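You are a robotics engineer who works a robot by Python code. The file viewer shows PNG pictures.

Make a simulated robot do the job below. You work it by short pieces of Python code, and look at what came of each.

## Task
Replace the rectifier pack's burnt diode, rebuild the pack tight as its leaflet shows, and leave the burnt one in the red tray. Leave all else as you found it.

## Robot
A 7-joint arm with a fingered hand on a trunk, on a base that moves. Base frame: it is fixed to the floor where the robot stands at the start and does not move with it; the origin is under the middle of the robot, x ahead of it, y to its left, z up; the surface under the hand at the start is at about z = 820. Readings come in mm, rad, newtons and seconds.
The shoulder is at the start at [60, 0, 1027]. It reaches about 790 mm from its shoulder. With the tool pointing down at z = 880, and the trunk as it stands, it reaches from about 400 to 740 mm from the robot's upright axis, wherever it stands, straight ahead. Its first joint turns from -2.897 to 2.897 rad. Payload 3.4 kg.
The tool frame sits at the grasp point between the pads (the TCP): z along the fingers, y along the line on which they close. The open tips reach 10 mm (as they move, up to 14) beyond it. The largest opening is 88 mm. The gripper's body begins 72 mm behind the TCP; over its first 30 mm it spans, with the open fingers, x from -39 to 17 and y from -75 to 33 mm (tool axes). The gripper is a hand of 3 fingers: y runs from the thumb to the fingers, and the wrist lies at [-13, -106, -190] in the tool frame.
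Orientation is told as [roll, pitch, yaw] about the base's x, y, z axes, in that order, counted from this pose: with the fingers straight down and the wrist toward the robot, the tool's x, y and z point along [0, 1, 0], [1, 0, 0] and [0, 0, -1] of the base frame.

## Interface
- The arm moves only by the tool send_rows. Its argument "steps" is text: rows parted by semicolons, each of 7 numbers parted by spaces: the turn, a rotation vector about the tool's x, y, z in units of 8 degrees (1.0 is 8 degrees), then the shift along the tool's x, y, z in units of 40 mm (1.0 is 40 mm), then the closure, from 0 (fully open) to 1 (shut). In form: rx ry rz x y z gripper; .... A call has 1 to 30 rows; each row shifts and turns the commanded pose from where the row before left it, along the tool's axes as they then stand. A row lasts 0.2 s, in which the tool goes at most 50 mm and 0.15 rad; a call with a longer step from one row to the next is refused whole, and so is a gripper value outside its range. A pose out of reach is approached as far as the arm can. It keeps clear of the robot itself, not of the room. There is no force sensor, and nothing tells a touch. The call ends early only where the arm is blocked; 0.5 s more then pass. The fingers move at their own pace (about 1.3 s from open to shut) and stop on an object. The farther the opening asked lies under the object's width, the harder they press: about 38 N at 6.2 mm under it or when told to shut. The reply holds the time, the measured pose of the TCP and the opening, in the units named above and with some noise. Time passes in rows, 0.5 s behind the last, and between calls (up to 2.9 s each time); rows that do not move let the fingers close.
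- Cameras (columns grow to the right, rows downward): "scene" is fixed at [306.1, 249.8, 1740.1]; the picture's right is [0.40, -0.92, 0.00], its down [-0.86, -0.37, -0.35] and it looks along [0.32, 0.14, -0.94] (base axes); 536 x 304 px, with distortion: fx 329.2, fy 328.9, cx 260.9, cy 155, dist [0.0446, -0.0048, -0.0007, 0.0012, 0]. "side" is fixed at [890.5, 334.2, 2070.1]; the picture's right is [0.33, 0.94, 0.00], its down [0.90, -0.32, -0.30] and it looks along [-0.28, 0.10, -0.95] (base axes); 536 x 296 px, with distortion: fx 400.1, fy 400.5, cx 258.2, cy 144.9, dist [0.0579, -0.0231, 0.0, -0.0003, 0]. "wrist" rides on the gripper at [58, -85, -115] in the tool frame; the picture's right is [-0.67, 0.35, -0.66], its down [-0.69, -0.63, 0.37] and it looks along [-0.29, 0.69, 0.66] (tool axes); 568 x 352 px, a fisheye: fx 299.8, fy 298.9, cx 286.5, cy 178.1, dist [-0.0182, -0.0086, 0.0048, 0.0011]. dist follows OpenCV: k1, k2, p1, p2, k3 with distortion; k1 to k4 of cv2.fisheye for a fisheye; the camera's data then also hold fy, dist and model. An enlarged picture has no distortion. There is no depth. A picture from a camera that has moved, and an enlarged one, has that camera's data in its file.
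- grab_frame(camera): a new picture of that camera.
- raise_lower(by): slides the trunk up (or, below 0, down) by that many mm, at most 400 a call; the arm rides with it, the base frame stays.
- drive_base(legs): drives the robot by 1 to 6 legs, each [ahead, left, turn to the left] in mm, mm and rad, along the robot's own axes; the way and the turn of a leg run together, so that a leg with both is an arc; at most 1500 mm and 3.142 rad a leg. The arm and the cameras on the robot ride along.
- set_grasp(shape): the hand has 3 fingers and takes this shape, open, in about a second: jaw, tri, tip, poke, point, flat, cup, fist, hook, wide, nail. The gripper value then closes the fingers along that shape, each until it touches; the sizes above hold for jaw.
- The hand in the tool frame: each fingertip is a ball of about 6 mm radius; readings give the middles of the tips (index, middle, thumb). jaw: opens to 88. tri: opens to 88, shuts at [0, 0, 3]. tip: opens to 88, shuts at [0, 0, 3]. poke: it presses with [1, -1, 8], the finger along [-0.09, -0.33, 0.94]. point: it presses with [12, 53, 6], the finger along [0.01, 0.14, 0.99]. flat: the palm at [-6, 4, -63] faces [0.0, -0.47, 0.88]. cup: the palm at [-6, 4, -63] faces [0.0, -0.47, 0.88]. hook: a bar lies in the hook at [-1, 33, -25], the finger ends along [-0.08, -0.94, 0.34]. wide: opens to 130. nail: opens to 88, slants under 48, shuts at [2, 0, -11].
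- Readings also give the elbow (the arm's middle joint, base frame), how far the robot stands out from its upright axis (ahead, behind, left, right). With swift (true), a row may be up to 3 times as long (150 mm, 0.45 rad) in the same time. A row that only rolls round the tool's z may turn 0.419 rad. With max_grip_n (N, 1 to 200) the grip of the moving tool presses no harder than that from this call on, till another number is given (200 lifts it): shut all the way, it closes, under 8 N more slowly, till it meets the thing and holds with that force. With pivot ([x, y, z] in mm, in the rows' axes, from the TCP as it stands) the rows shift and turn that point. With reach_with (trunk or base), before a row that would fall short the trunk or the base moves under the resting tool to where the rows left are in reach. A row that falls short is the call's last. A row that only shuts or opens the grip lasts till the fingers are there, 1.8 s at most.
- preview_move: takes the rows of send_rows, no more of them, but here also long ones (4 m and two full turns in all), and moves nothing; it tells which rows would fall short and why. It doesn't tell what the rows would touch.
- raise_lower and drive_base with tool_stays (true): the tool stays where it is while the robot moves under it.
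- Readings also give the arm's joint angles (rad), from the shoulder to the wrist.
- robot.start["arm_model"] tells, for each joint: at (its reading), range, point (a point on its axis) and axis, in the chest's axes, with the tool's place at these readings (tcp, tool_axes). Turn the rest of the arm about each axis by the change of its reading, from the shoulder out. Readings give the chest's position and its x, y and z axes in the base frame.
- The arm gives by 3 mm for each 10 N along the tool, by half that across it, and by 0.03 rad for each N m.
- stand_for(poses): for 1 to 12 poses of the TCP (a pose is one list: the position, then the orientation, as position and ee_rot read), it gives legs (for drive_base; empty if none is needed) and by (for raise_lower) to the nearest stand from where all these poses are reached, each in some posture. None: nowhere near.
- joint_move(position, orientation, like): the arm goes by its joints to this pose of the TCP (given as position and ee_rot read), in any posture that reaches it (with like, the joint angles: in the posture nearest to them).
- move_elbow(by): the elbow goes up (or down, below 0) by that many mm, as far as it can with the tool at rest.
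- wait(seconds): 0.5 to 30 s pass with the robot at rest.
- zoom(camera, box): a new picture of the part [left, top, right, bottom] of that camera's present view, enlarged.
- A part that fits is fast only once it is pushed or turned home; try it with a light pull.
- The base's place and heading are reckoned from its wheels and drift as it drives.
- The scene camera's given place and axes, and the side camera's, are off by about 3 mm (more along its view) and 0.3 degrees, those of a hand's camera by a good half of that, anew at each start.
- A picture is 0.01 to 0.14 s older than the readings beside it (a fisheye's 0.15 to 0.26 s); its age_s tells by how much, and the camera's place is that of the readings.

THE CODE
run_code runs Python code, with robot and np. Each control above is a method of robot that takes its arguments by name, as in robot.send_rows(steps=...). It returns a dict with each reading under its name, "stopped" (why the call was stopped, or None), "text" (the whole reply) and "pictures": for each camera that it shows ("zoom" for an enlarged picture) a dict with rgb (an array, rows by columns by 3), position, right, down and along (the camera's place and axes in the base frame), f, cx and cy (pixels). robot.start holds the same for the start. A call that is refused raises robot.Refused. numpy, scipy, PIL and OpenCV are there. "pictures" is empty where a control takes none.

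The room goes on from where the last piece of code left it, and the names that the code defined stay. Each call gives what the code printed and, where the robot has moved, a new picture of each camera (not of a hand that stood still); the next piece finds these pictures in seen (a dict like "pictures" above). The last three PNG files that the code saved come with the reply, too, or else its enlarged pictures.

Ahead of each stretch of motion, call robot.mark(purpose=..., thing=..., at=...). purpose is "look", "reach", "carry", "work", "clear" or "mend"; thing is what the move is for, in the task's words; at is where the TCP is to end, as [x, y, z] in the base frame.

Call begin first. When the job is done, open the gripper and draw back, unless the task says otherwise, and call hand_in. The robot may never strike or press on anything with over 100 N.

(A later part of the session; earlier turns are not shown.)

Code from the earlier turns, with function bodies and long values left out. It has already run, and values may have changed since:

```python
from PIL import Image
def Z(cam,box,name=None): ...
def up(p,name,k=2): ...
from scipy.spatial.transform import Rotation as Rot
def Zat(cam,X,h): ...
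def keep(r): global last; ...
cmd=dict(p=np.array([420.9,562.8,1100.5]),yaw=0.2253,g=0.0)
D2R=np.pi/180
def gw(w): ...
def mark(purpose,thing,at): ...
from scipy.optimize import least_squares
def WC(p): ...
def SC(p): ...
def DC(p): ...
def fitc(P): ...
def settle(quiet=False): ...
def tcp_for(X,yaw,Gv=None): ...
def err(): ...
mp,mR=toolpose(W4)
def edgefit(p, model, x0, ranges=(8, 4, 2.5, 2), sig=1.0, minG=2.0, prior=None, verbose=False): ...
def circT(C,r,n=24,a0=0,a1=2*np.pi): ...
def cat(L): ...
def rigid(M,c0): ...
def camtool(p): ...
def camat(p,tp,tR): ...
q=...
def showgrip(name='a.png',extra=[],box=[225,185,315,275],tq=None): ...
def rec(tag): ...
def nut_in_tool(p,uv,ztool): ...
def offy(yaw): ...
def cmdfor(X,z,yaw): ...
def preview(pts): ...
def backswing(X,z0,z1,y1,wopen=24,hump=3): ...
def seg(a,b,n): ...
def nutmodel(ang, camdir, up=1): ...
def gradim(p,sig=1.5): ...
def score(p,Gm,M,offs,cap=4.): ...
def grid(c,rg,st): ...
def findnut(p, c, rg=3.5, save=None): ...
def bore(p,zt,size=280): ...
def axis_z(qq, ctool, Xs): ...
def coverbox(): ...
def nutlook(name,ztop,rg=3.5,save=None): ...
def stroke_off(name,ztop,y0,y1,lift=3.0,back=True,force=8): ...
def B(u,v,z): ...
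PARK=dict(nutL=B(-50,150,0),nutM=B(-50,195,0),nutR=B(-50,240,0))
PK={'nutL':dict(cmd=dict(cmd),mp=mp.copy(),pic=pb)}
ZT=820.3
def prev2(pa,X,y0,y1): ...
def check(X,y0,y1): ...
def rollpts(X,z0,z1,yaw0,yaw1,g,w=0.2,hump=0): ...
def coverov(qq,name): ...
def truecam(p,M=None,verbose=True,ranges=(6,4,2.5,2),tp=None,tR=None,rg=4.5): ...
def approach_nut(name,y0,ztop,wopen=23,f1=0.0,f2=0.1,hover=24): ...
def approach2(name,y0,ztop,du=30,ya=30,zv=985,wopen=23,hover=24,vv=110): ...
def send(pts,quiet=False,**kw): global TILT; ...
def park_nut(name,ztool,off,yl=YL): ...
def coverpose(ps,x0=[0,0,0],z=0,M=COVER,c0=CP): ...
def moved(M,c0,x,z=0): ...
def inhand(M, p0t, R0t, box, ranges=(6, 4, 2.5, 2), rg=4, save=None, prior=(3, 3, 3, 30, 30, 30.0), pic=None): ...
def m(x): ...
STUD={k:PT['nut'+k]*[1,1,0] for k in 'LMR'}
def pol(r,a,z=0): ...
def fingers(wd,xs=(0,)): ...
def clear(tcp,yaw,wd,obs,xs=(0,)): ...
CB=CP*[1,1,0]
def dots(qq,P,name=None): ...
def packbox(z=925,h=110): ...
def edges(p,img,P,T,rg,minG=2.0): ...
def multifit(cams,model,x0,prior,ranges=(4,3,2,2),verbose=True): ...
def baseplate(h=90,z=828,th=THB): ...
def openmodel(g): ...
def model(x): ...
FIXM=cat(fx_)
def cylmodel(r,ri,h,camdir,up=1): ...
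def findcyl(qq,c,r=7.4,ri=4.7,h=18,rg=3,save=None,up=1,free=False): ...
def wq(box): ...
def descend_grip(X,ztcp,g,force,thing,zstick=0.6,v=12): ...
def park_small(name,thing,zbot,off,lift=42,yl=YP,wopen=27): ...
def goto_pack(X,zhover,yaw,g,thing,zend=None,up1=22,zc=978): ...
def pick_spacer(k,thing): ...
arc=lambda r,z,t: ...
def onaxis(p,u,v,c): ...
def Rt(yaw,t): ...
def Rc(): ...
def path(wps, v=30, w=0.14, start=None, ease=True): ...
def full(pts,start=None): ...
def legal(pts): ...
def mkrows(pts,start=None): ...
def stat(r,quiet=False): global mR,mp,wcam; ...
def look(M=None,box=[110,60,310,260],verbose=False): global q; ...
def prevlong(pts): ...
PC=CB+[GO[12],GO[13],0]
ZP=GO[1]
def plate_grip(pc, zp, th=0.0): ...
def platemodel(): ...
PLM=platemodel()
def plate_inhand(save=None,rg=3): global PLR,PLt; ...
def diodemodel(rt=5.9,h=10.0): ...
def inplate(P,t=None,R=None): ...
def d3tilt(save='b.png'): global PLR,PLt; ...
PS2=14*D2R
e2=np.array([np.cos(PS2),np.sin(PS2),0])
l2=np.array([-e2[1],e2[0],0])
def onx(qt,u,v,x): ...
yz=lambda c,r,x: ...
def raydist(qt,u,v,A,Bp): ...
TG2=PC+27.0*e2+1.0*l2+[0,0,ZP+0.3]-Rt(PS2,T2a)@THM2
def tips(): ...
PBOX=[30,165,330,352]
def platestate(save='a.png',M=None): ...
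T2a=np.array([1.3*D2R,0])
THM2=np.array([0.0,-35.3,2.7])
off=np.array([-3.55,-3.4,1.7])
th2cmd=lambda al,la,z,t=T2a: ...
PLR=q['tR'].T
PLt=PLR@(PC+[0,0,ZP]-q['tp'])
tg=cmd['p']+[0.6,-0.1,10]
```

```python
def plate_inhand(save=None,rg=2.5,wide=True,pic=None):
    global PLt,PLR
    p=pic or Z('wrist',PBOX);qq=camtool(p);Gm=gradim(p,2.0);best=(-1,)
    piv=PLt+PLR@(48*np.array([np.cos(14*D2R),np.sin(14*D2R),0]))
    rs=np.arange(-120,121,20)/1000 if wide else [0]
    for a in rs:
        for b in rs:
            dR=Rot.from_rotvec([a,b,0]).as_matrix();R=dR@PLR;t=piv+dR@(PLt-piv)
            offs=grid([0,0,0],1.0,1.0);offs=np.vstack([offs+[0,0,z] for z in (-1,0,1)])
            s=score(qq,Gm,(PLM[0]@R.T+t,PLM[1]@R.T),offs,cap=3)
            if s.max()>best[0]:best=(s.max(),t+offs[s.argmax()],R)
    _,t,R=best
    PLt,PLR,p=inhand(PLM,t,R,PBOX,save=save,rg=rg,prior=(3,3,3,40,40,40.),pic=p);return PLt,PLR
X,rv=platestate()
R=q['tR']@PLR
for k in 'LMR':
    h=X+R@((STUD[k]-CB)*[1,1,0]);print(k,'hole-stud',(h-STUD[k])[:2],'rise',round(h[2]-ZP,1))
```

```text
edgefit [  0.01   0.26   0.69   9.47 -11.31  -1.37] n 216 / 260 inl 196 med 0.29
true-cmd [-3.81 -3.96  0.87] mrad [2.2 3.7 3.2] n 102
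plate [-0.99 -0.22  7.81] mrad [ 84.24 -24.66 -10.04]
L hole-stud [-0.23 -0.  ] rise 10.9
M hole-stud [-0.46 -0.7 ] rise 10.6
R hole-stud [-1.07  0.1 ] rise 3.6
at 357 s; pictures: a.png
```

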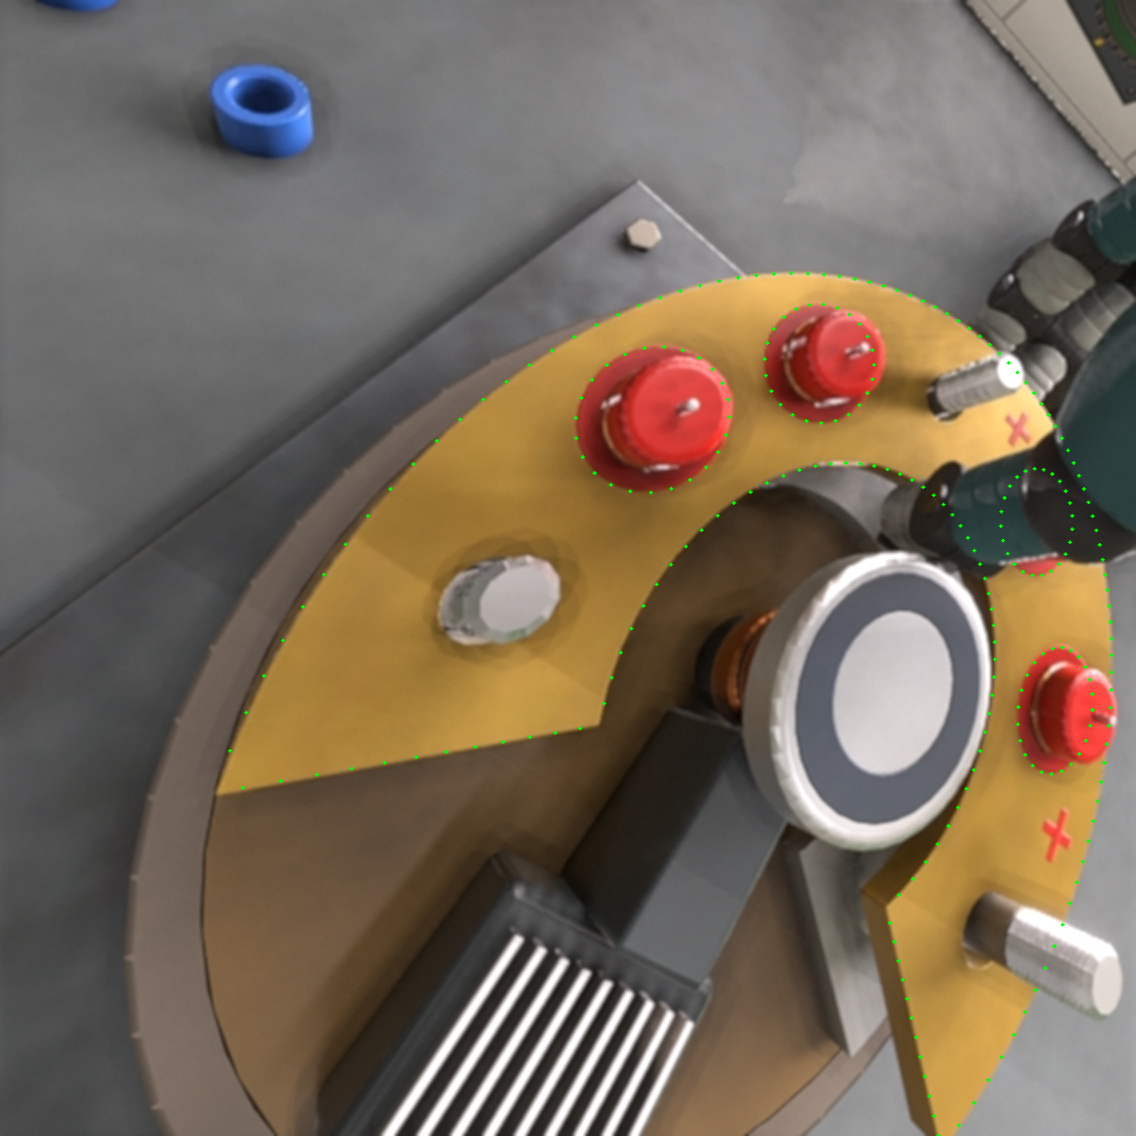

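```python
def recentre(X,rv,dz,gain=(0.7,0.7,1.0),bias=np.array([9.,-2.5,0]),tgt=None):
    # new command that levels and centres the held plate, and moves it up by dz
    w=-(rv-bias)/1000*np.array(gain);dR=Rot.from_rotvec(w).as_matrix()
    Xm=X+Rot.from_rotvec((rv-bias)/1000).apply([0,0,-4.])
    want=np.r_[(CB if tgt is None else tgt)[:2],Xm[2]+dz]
    tp=want+dR@(q['tp']-Xm);Rn=dR@Rc()
    so=least_squares(lambda x:Rot.from_matrix(Rt(x[0],x[1:]).T@Rn).as_rotvec(),[cmd['yaw'],*cmd['t']])
    return tp-(q['tp']-cmd['p']),so.x[0],so.x[1:]
def holes(X,rv,bias=np.array([9.,-2.5,0])):
    R=Rot.from_rotvec((rv-bias)/1000).as_matrix()
    for k in 'LMR':
        h=X+R@((STUD[k]-CB)*[1,1,0]+[0,0,-4]);print(k,'hole-stud',(h-STUD[k])[:2],'rise',round(h[2]+4-ZP,1))
holes(X,rv)
p1,y1,t1=recentre(X,rv,3);print(p1-cmd['p'],y1/D2R,t1/D2R)
mark('carry','upper plate',B(-25+61,-195,ZT+6))
send(path([(p1,y1,None,2.0,t1),(p1+[0,0,9],None,None,2.5)],w=0.025),quiet=True);settle()
X,rv=platestate();holes(X,rv)
up(Z('wrist',[195,195,335,335]),'b.png',2)
```

```text
L hole-stud [-0.13  0.33] rise 10.5
M hole-stud [-0.36 -0.38] rise 10.4
R hole-stud [-0.99  0.36] rise 4.0
[0.42 0.56 1.22] 14.544797836369636 [ 2.9  -2.71]
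t 359.2 cmd [548.5  393.58 932.87] 14.5 [ 2.9 -2.7] err [-1.91 -3.84  0.58] mrad [-3.  -3.3 -2. ] w 20.0 [[5.0, 4.0, 2.9], [-8.8, 4.5, 4.0], [-0.3, -35.1, 3.2]] q [ 1.02  0.33  1.1   2.02 -0.74  0.46  0.52] trunk 90.0
edgefit [-0.02  0.2   0.11 11.52  2.12 -0.57] n 223 / 260 inl 202 med 0.25
true-cmd [-3.15 -3.46  1.32] mrad [-2.8 -0.1 -0.7] n 112
plate [ 0.3   0.73 19.96] mrad [-12.94 -11.35  -1.17]
L hole-stud [0.76 0.75] rise 18.8
M hole-stud [0.73 0.68] rise 19.9
R hole-stud [0.64 0.75] rise 21.0
at 359 s; pictures: scene, wrist, side, a.png, b.png
```

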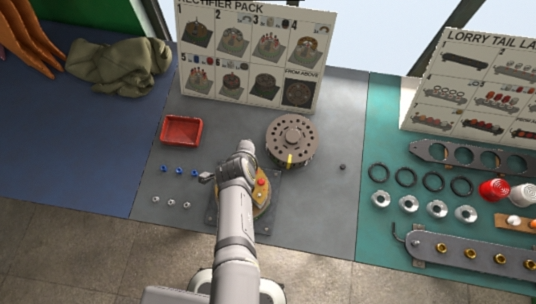

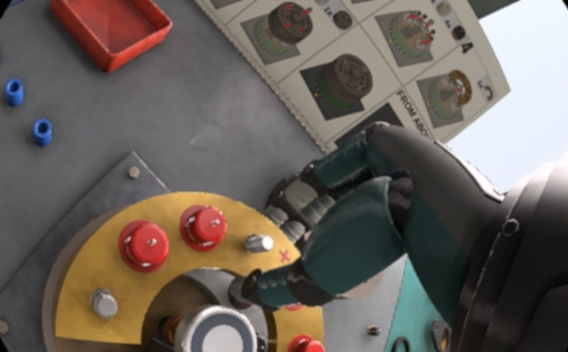

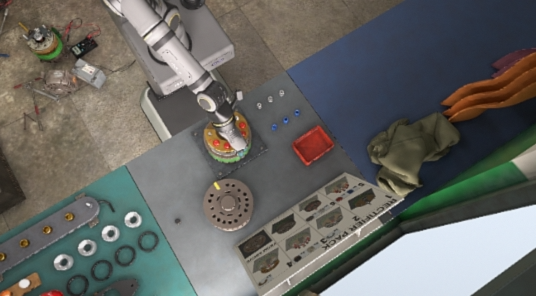

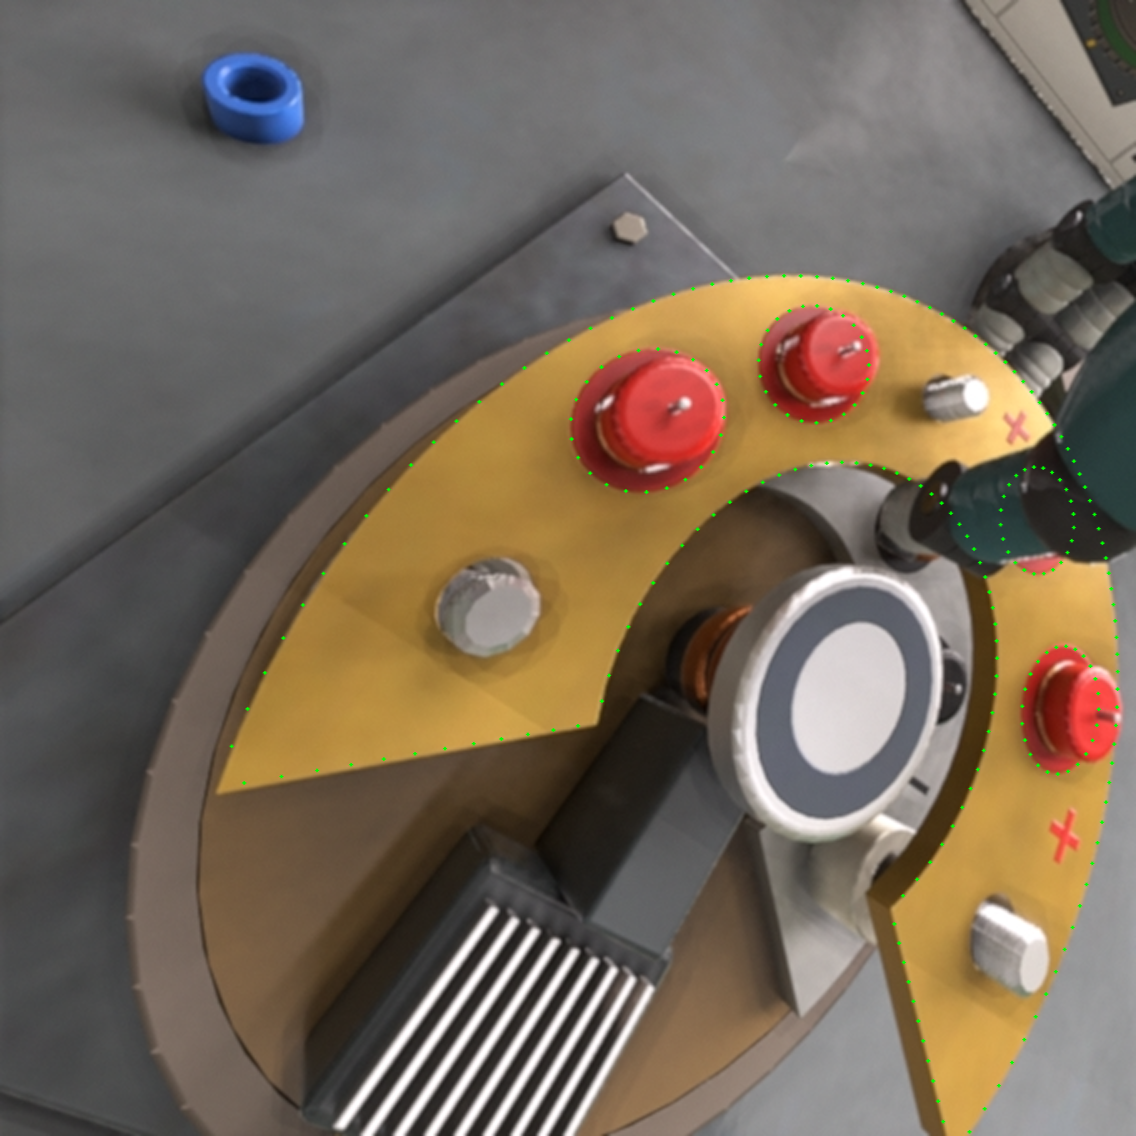

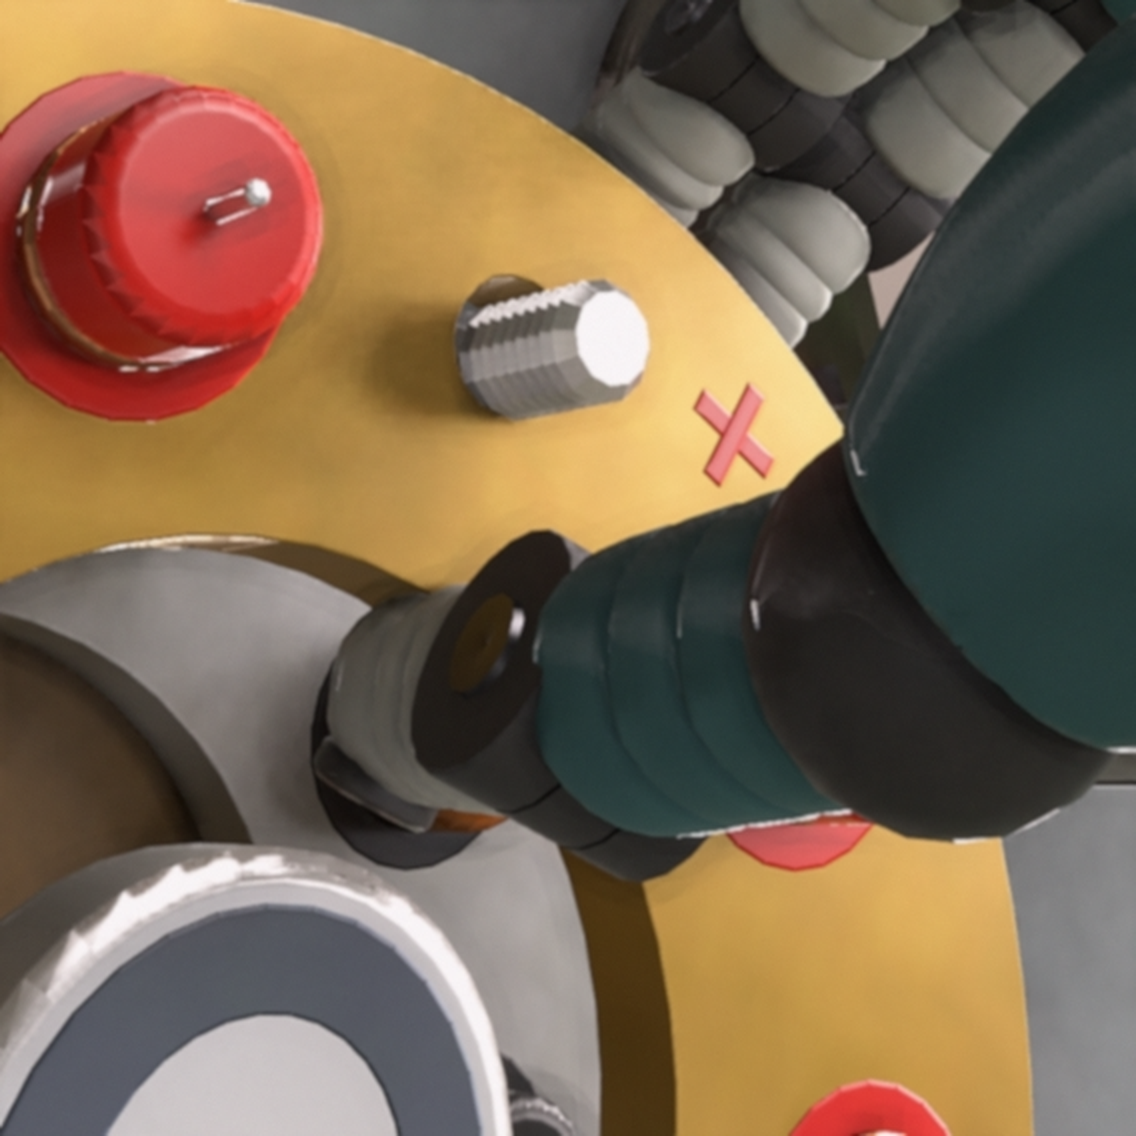

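```python
p1,y1,t1=recentre(X,rv,3,gain=(0.5,0.5,1));print(p1-cmd['p'],y1/D2R,t1/D2R)
send(path([(p1,y1,None,2.5,t1),(p1+[0,0,26],None,None,3.5)],w=0.025),quiet=True);settle()
X,rv=platestate();holes(X,rv)
for nm,P in zip(('idx','mid','thumb'),last['fingertips']): print(nm,PLR.T@(np.array(P)-PLt))
up(Z('wrist',[195,195,335,335]),'b.png',2)
```

```text
[-0.71 -0.68  2.9 ] 14.631013965395582 [ 2.99 -2.03]
t 362.0 cmd [547.79 392.9  961.77] 14.6 [ 3. -2.] err [-2.55 -4.06  1.84] mrad [-1.5  1.  -4.1] w 19.3 [[4.5, 6.2, 3.2], [-9.1, 5.0, 4.8], [0.6, -34.2, 1.7]] q [ 1.16  0.3   1.25  1.97 -0.6   0.53  0.39] trunk 90.0
edgefit [  1.41   0.19   0.1   30.97 -73.13  75.42] n 226 / 260 inl 198 med 0.26
true-cmd [-3.   -4.01  1.32] mrad [-0.3  8.  -4. ] n 104
plate [-0.93  4.66 48.26] mrad [  5.07 -12.7  -78.15]
L hole-stud [2.93 6.55] rise 47.8
M hole-stud [0.93 1.11] rise 48.7
R hole-stud [-4.38  5.16] rise 48.4
idx [65.2  21.43 -6.26]
mid [68.4   8.1  -7.29]
thumb [28.42  4.83 -1.66]
at 362 s; pictures: scene, wrist, side, a.png, b.png
```

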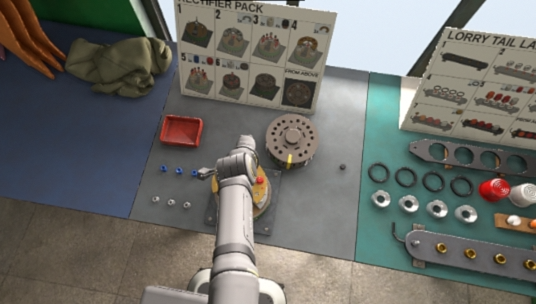

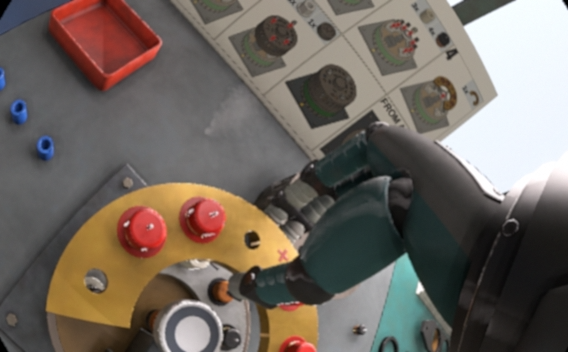

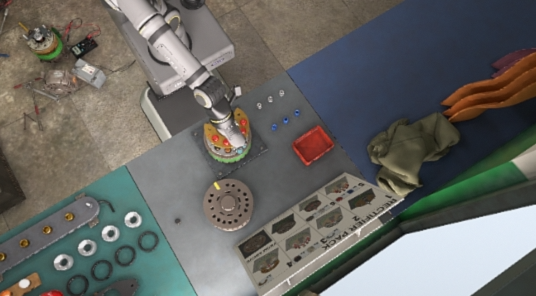

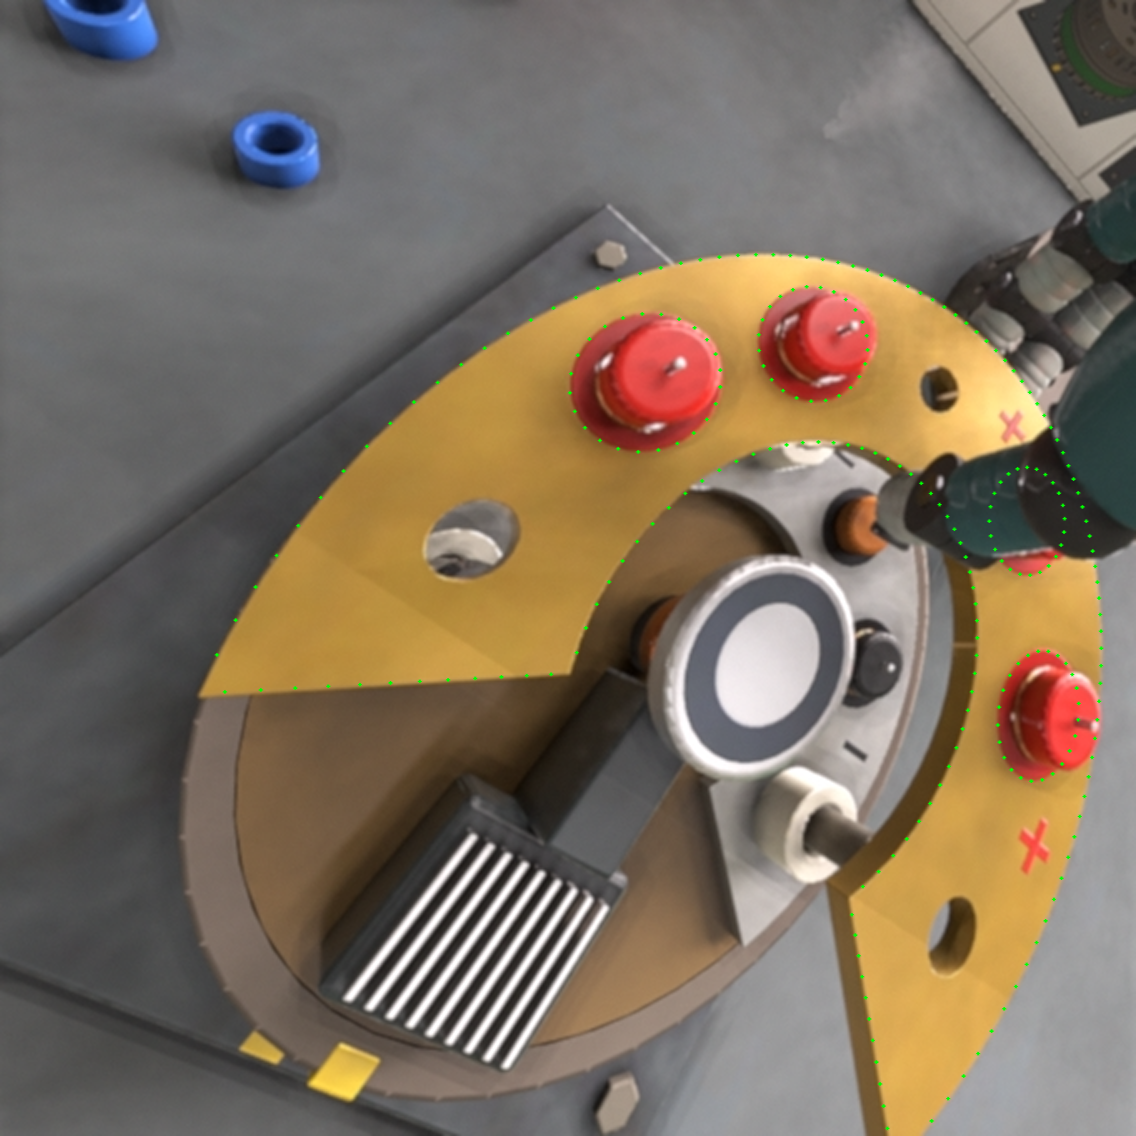

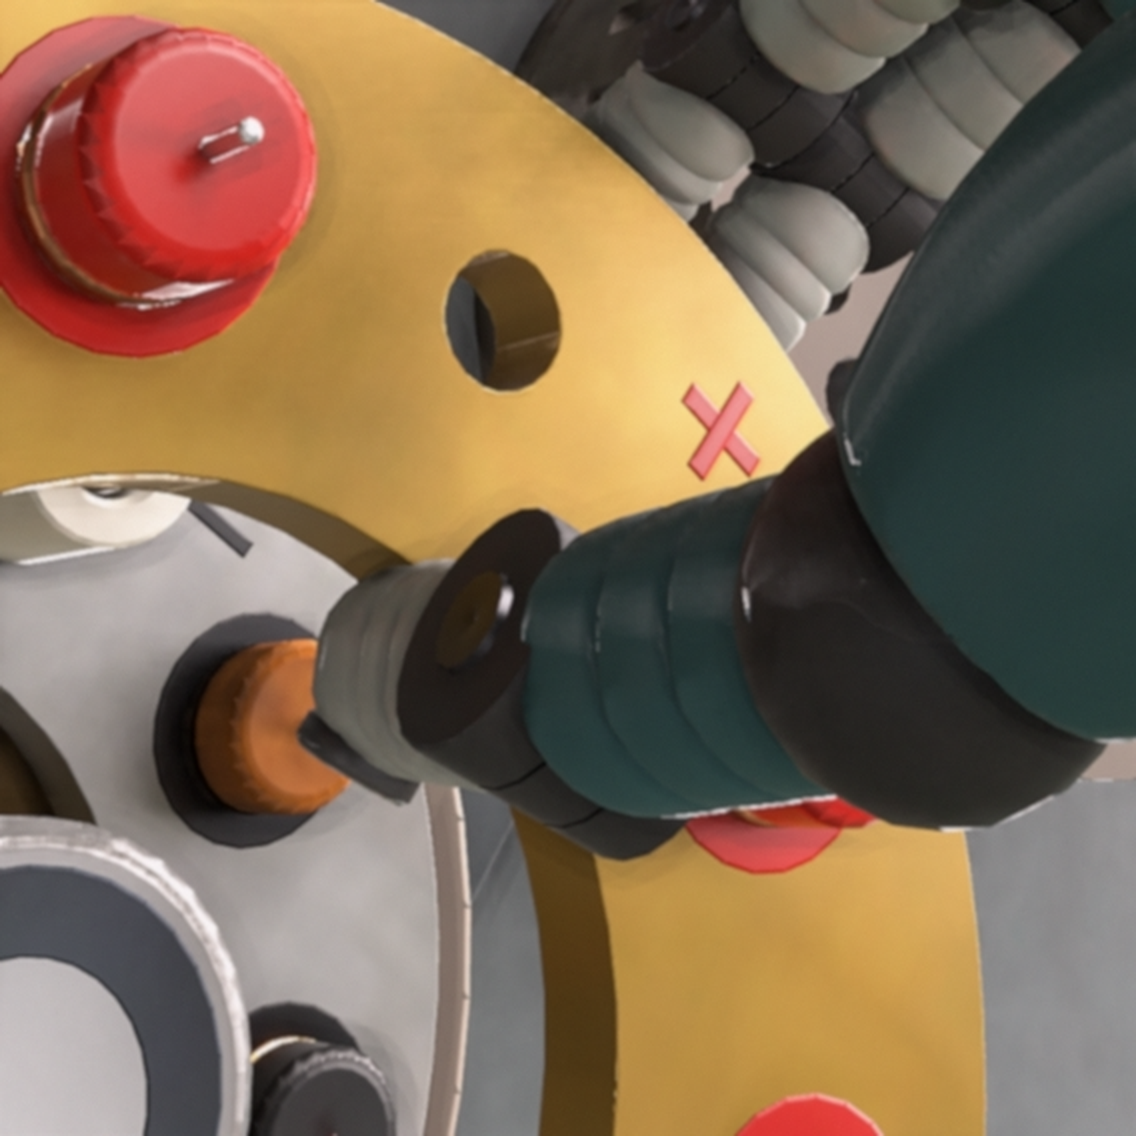

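```python
def cmd_for_plate(Xp,rvp,off):
    # command that puts the held plate's top centre at Xp with rotation rvp (mrad, true)
    Rp=Rot.from_rotvec(np.array(rvp)/1000).as_matrix();Rn=Rp@PLR.T
    so=least_squares(lambda x:Rot.from_matrix(Rt(x[0],x[1:]).T@Rn).as_rotvec(),[cmd['yaw'],*cmd['t']])
    return np.array(Xp)-Rn@PLt-off,so.x[0],so.x[1:]
off=np.array([-3.2,-3.8,1.0]);PARK['plate']=B(-25,-195,0)
rvp=np.array([6.,-2,-78])-35*l2
ph,yh,th=cmd_for_plate(PARK['plate']+[0,0,ZT+8+2+16],rvp,off);p0=cmd['p'].copy();d=(ph-p0)*[1,1,0]
pa=path([(p0+[0,0,8]+0.03*d,None,None,8),(p0+[0,0,10]+0.2*d,None,None,16),(p0+[0,0,4]+0.72*d,None,None,22),(ph+[0,0,85]-0.05*d,yh,None,22,th),(ph+[0,0,30],None,None,20),(ph,None,None,10)],v=22)
print(len(pa),ph,yh/D2R,th/D2R,prevlong(pa+[(ph-[0,0,17],yh,1.0)]))
mark('carry','upper plate',ph+off-[0,0,16])
send(pa,quiet=True);settle()
plate_inhand('a.png')
print('by readings',mp+mR@PLt,Rot.from_matrix(mR@PLR).as_rotvec()*1000)
for nm,P in zip(('idx','mid','thumb'),last['fingertips']): print(nm,PLR.T@(np.array(P)-PLt))
up(Zat('scene',CB+[0,0,895],32),'b.png',2);up(Zat('side',CB+[0,0,895],30),'c.png',2)
```

```text
18 [568.41 192.35 845.24] 14.402915344102443 [ 2.01 -1.8 ] every row is in reach
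t 366.6 cmd [568.41 192.35 845.24] 14.4 [ 2.  -1.8] err [-3.03 -3.83  1.11] mrad [ 3.7 -4.7  0.9] w 19.3 [[4.5, 6.2, 3.2], [-9.1, 4.5, 3.8], [-0.4, -34.9, 2.1]] q [ 1.41  0.75  1.    1.92 -0.78  0.31 -0.06] trunk 90.0
edgefit [ -0.8   -0.05  -0.01  13.88  39.53 -25.12] n 218 / 260 inl 197 med 0.26
by readings [503.76 175.97 846.99] [ 15.05 -26.67 -52.19]
idx [65.25 21.7  -6.21]
mid [67.69  8.2  -6.21]
thumb [27.62  4.82 -2.49]
at 367 s; pictures: scene, wrist, side, a.png, b.png, c.png
```

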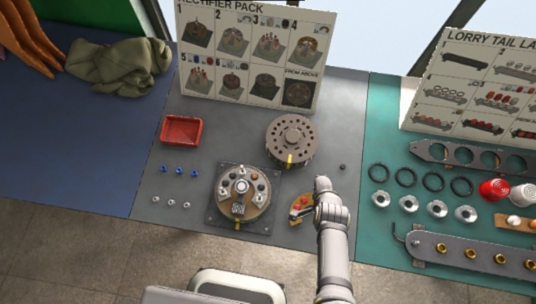

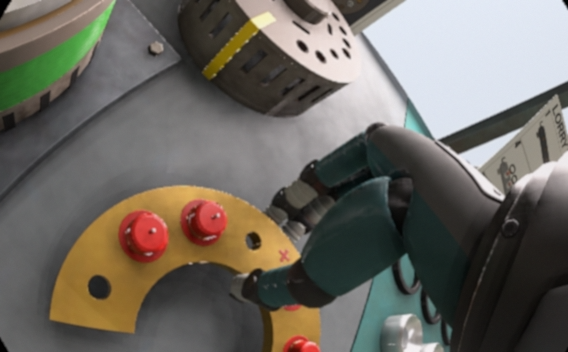

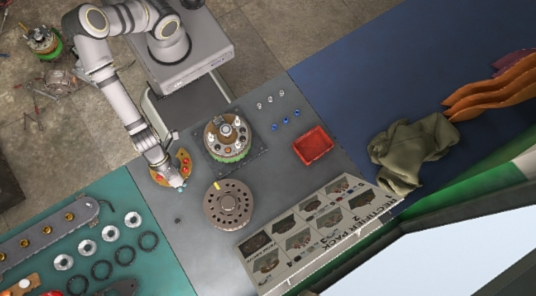

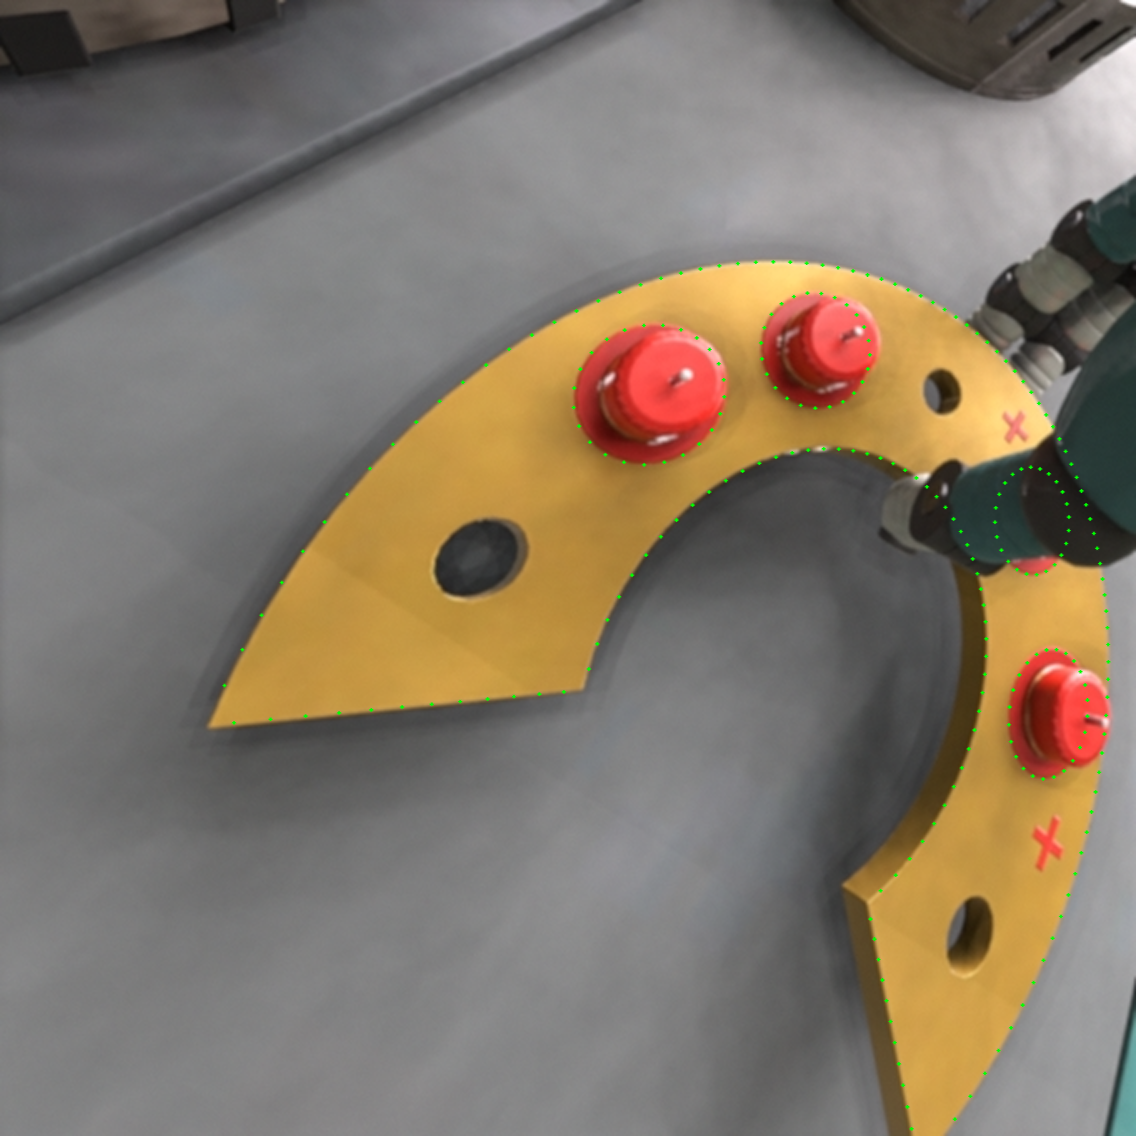

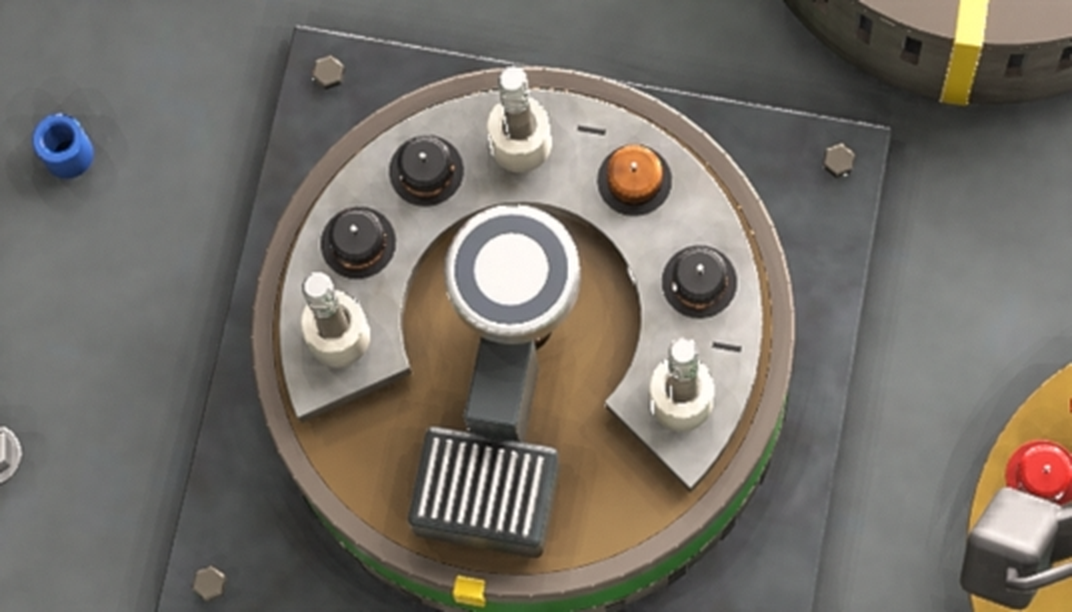

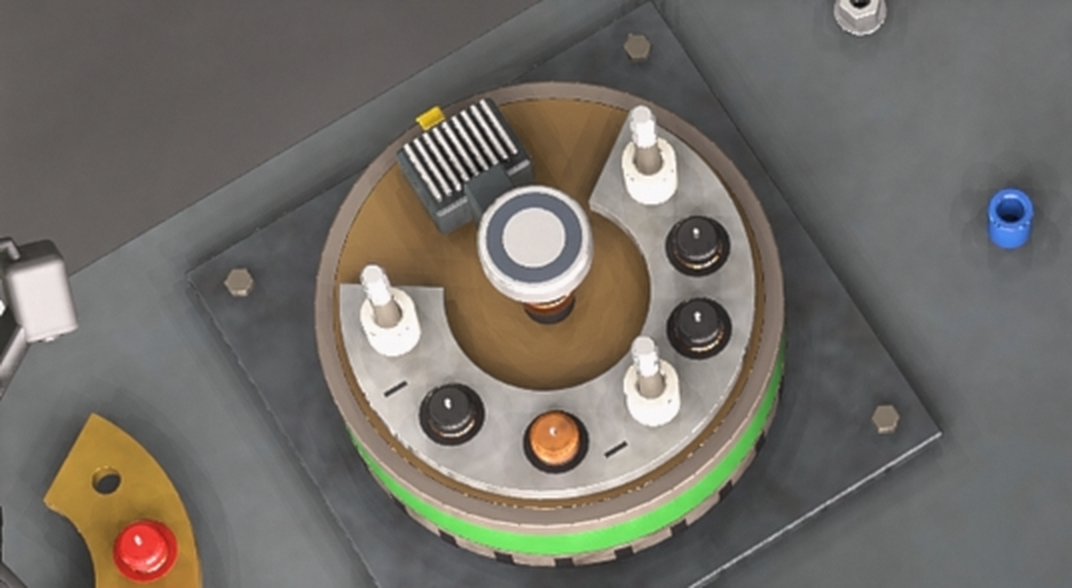

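```python
tg=cmd['p']-[0,0,17.3]
mark('carry','upper plate',tg+off)
send(path([(tg+[0,0,5],None,None,5),(tg,None,None,2)])+[(tg,cmd['yaw'],1.0)],quiet=True);settle()
plate_inhand();print('by readings',mp+mR@PLt,Rot.from_matrix(mR@PLR).as_rotvec()*1000)
for nm,P in zip(('idx','mid','thumb'),last['fingertips']): print(nm,PLR.T@(np.array(P)-PLt),(mp+mR@np.array(P))[2]-ZT)
up(Z('wrist',[195,195,335,335]),'b.png',2)
```

```text
t 368.6 cmd [568.41 192.35 827.94] 14.4 [ 2.  -1.8] err [-2.3  -3.84  1.09] mrad [ 3.  -8.4  3.4] w 19.7 [[4.5, 6.2, 3.2], [-8.2, 3.8, 3.8], [0.1, -35.0, 2.0]] q [ 1.36  0.76  0.93  1.92 -0.81  0.26 -0.04] trunk 90.0
edgefit [  0.27   0.28   0.41  11.58 -23.84   4.79] n 219 / 260 inl 202 med 0.25
by readings [504.11 175.92 829.09] [ -6.22 -45.24 -52.93]
idx [65.52 21.93 -6.43] 5.233983454443887
mid [67.06  9.08 -6.71] 5.085434942960092
thumb [27.76  5.31 -2.38] 7.645972978451596
at 369 s; pictures: scene, wrist, side, b.png
```

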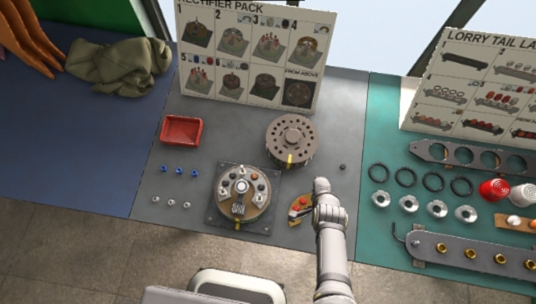

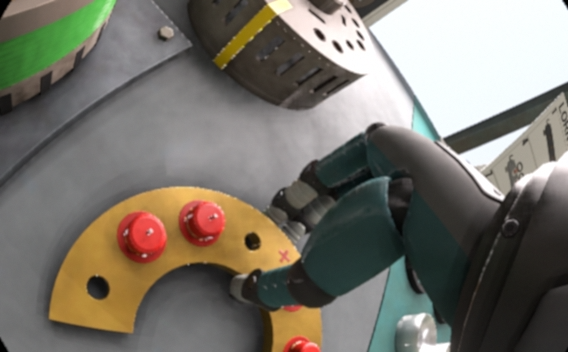

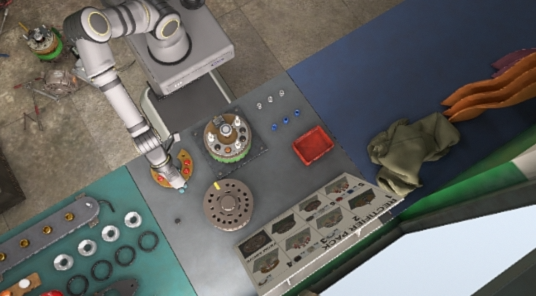

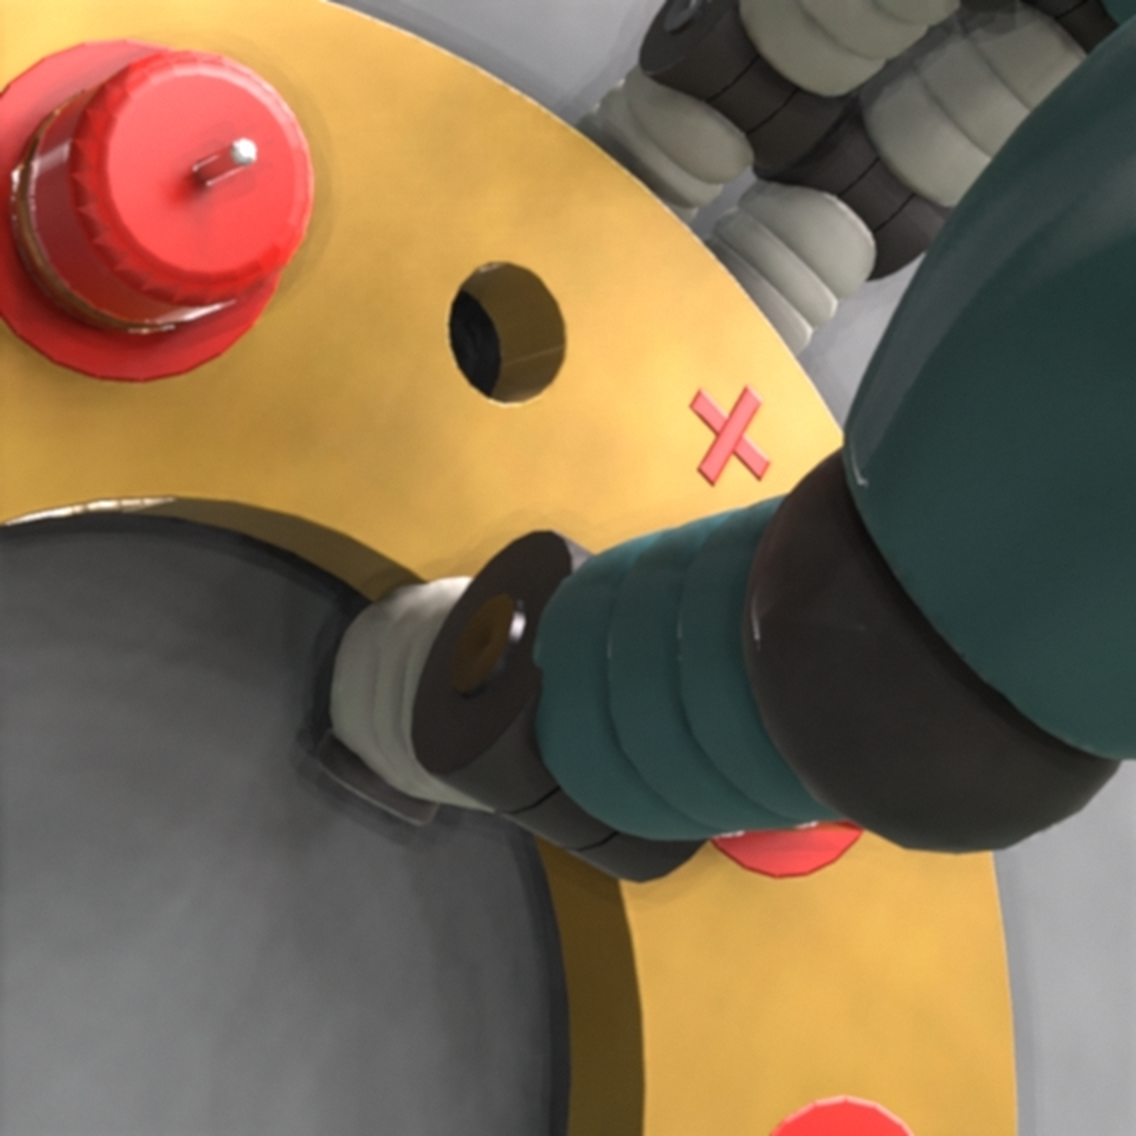

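```python
mark('clear','upper plate',cmd['p']+off)
send([(cmd['p'],cmd['yaw'],gw(63))],quiet=True);settle()
plate_inhand('a.png');print('by readings',mp+mR@PLt,Rot.from_matrix(mR@PLR).as_rotvec()*1000)
for nm,P in zip(('idx','mid','thumb'),last['fingertips']): print(nm,PLR.T@(np.array(P)-PLt),(mp+mR@np.array(P))[2]-ZT)
PK['plate']=dict(cmd=dict(cmd),mp=mp.copy(),mR=mR.copy(),PLt=PLt.copy(),PLR=PLR.copy(),X=mp+mR@PLt,R=mR@PLR)
up(Z('wrist',[195,195,335,335]),'b.png',2)
LO_S=SC(Zat('scene',CB+[0,0,895],28));LO_D=DC(Zat('side',CB+[0,0,895],28))
cs=SC(Zat('scene',CB+[48,-13,895],9));cd=DC(Zat('side',CB+[48,-13,895],9))
Image.fromarray(np.vstack([cs['rgb'],cd['rgb']])).resize((1072,1200),Image.LANCZOS).save('c.png')
```

```text
t 371.7 cmd [568.41 192.35 827.94] 14.4 [ 2.  -1.8] err [-2.38 -2.24  1.33] mrad [  3.2 -10.9   4.2] w 60.6 [[5.2, 35.9, 4.0], [-8.7, 36.4, 2.9], [-0.1, -38.2, 3.9]] q [ 1.36  0.76  0.93  1.92 -0.81  0.26 -0.04] trunk 90.0
edgefit [-0.71  0.74  1.44 39.55  4.96 -2.55] n 215 / 260 inl 198 med 0.26
by readings [503.12 176.8  826.84] [  7.04  -2.79 -52.02]
idx [94.71 32.2  -3.04] 3.9670063953226418
mid [99.42 19.16 -1.45] 5.485816885409918
thumb [25.71  4.79 -0.65] 5.985585793318478
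at 372 s; pictures: scene, wrist, side, a.png, b.png, c.png
```

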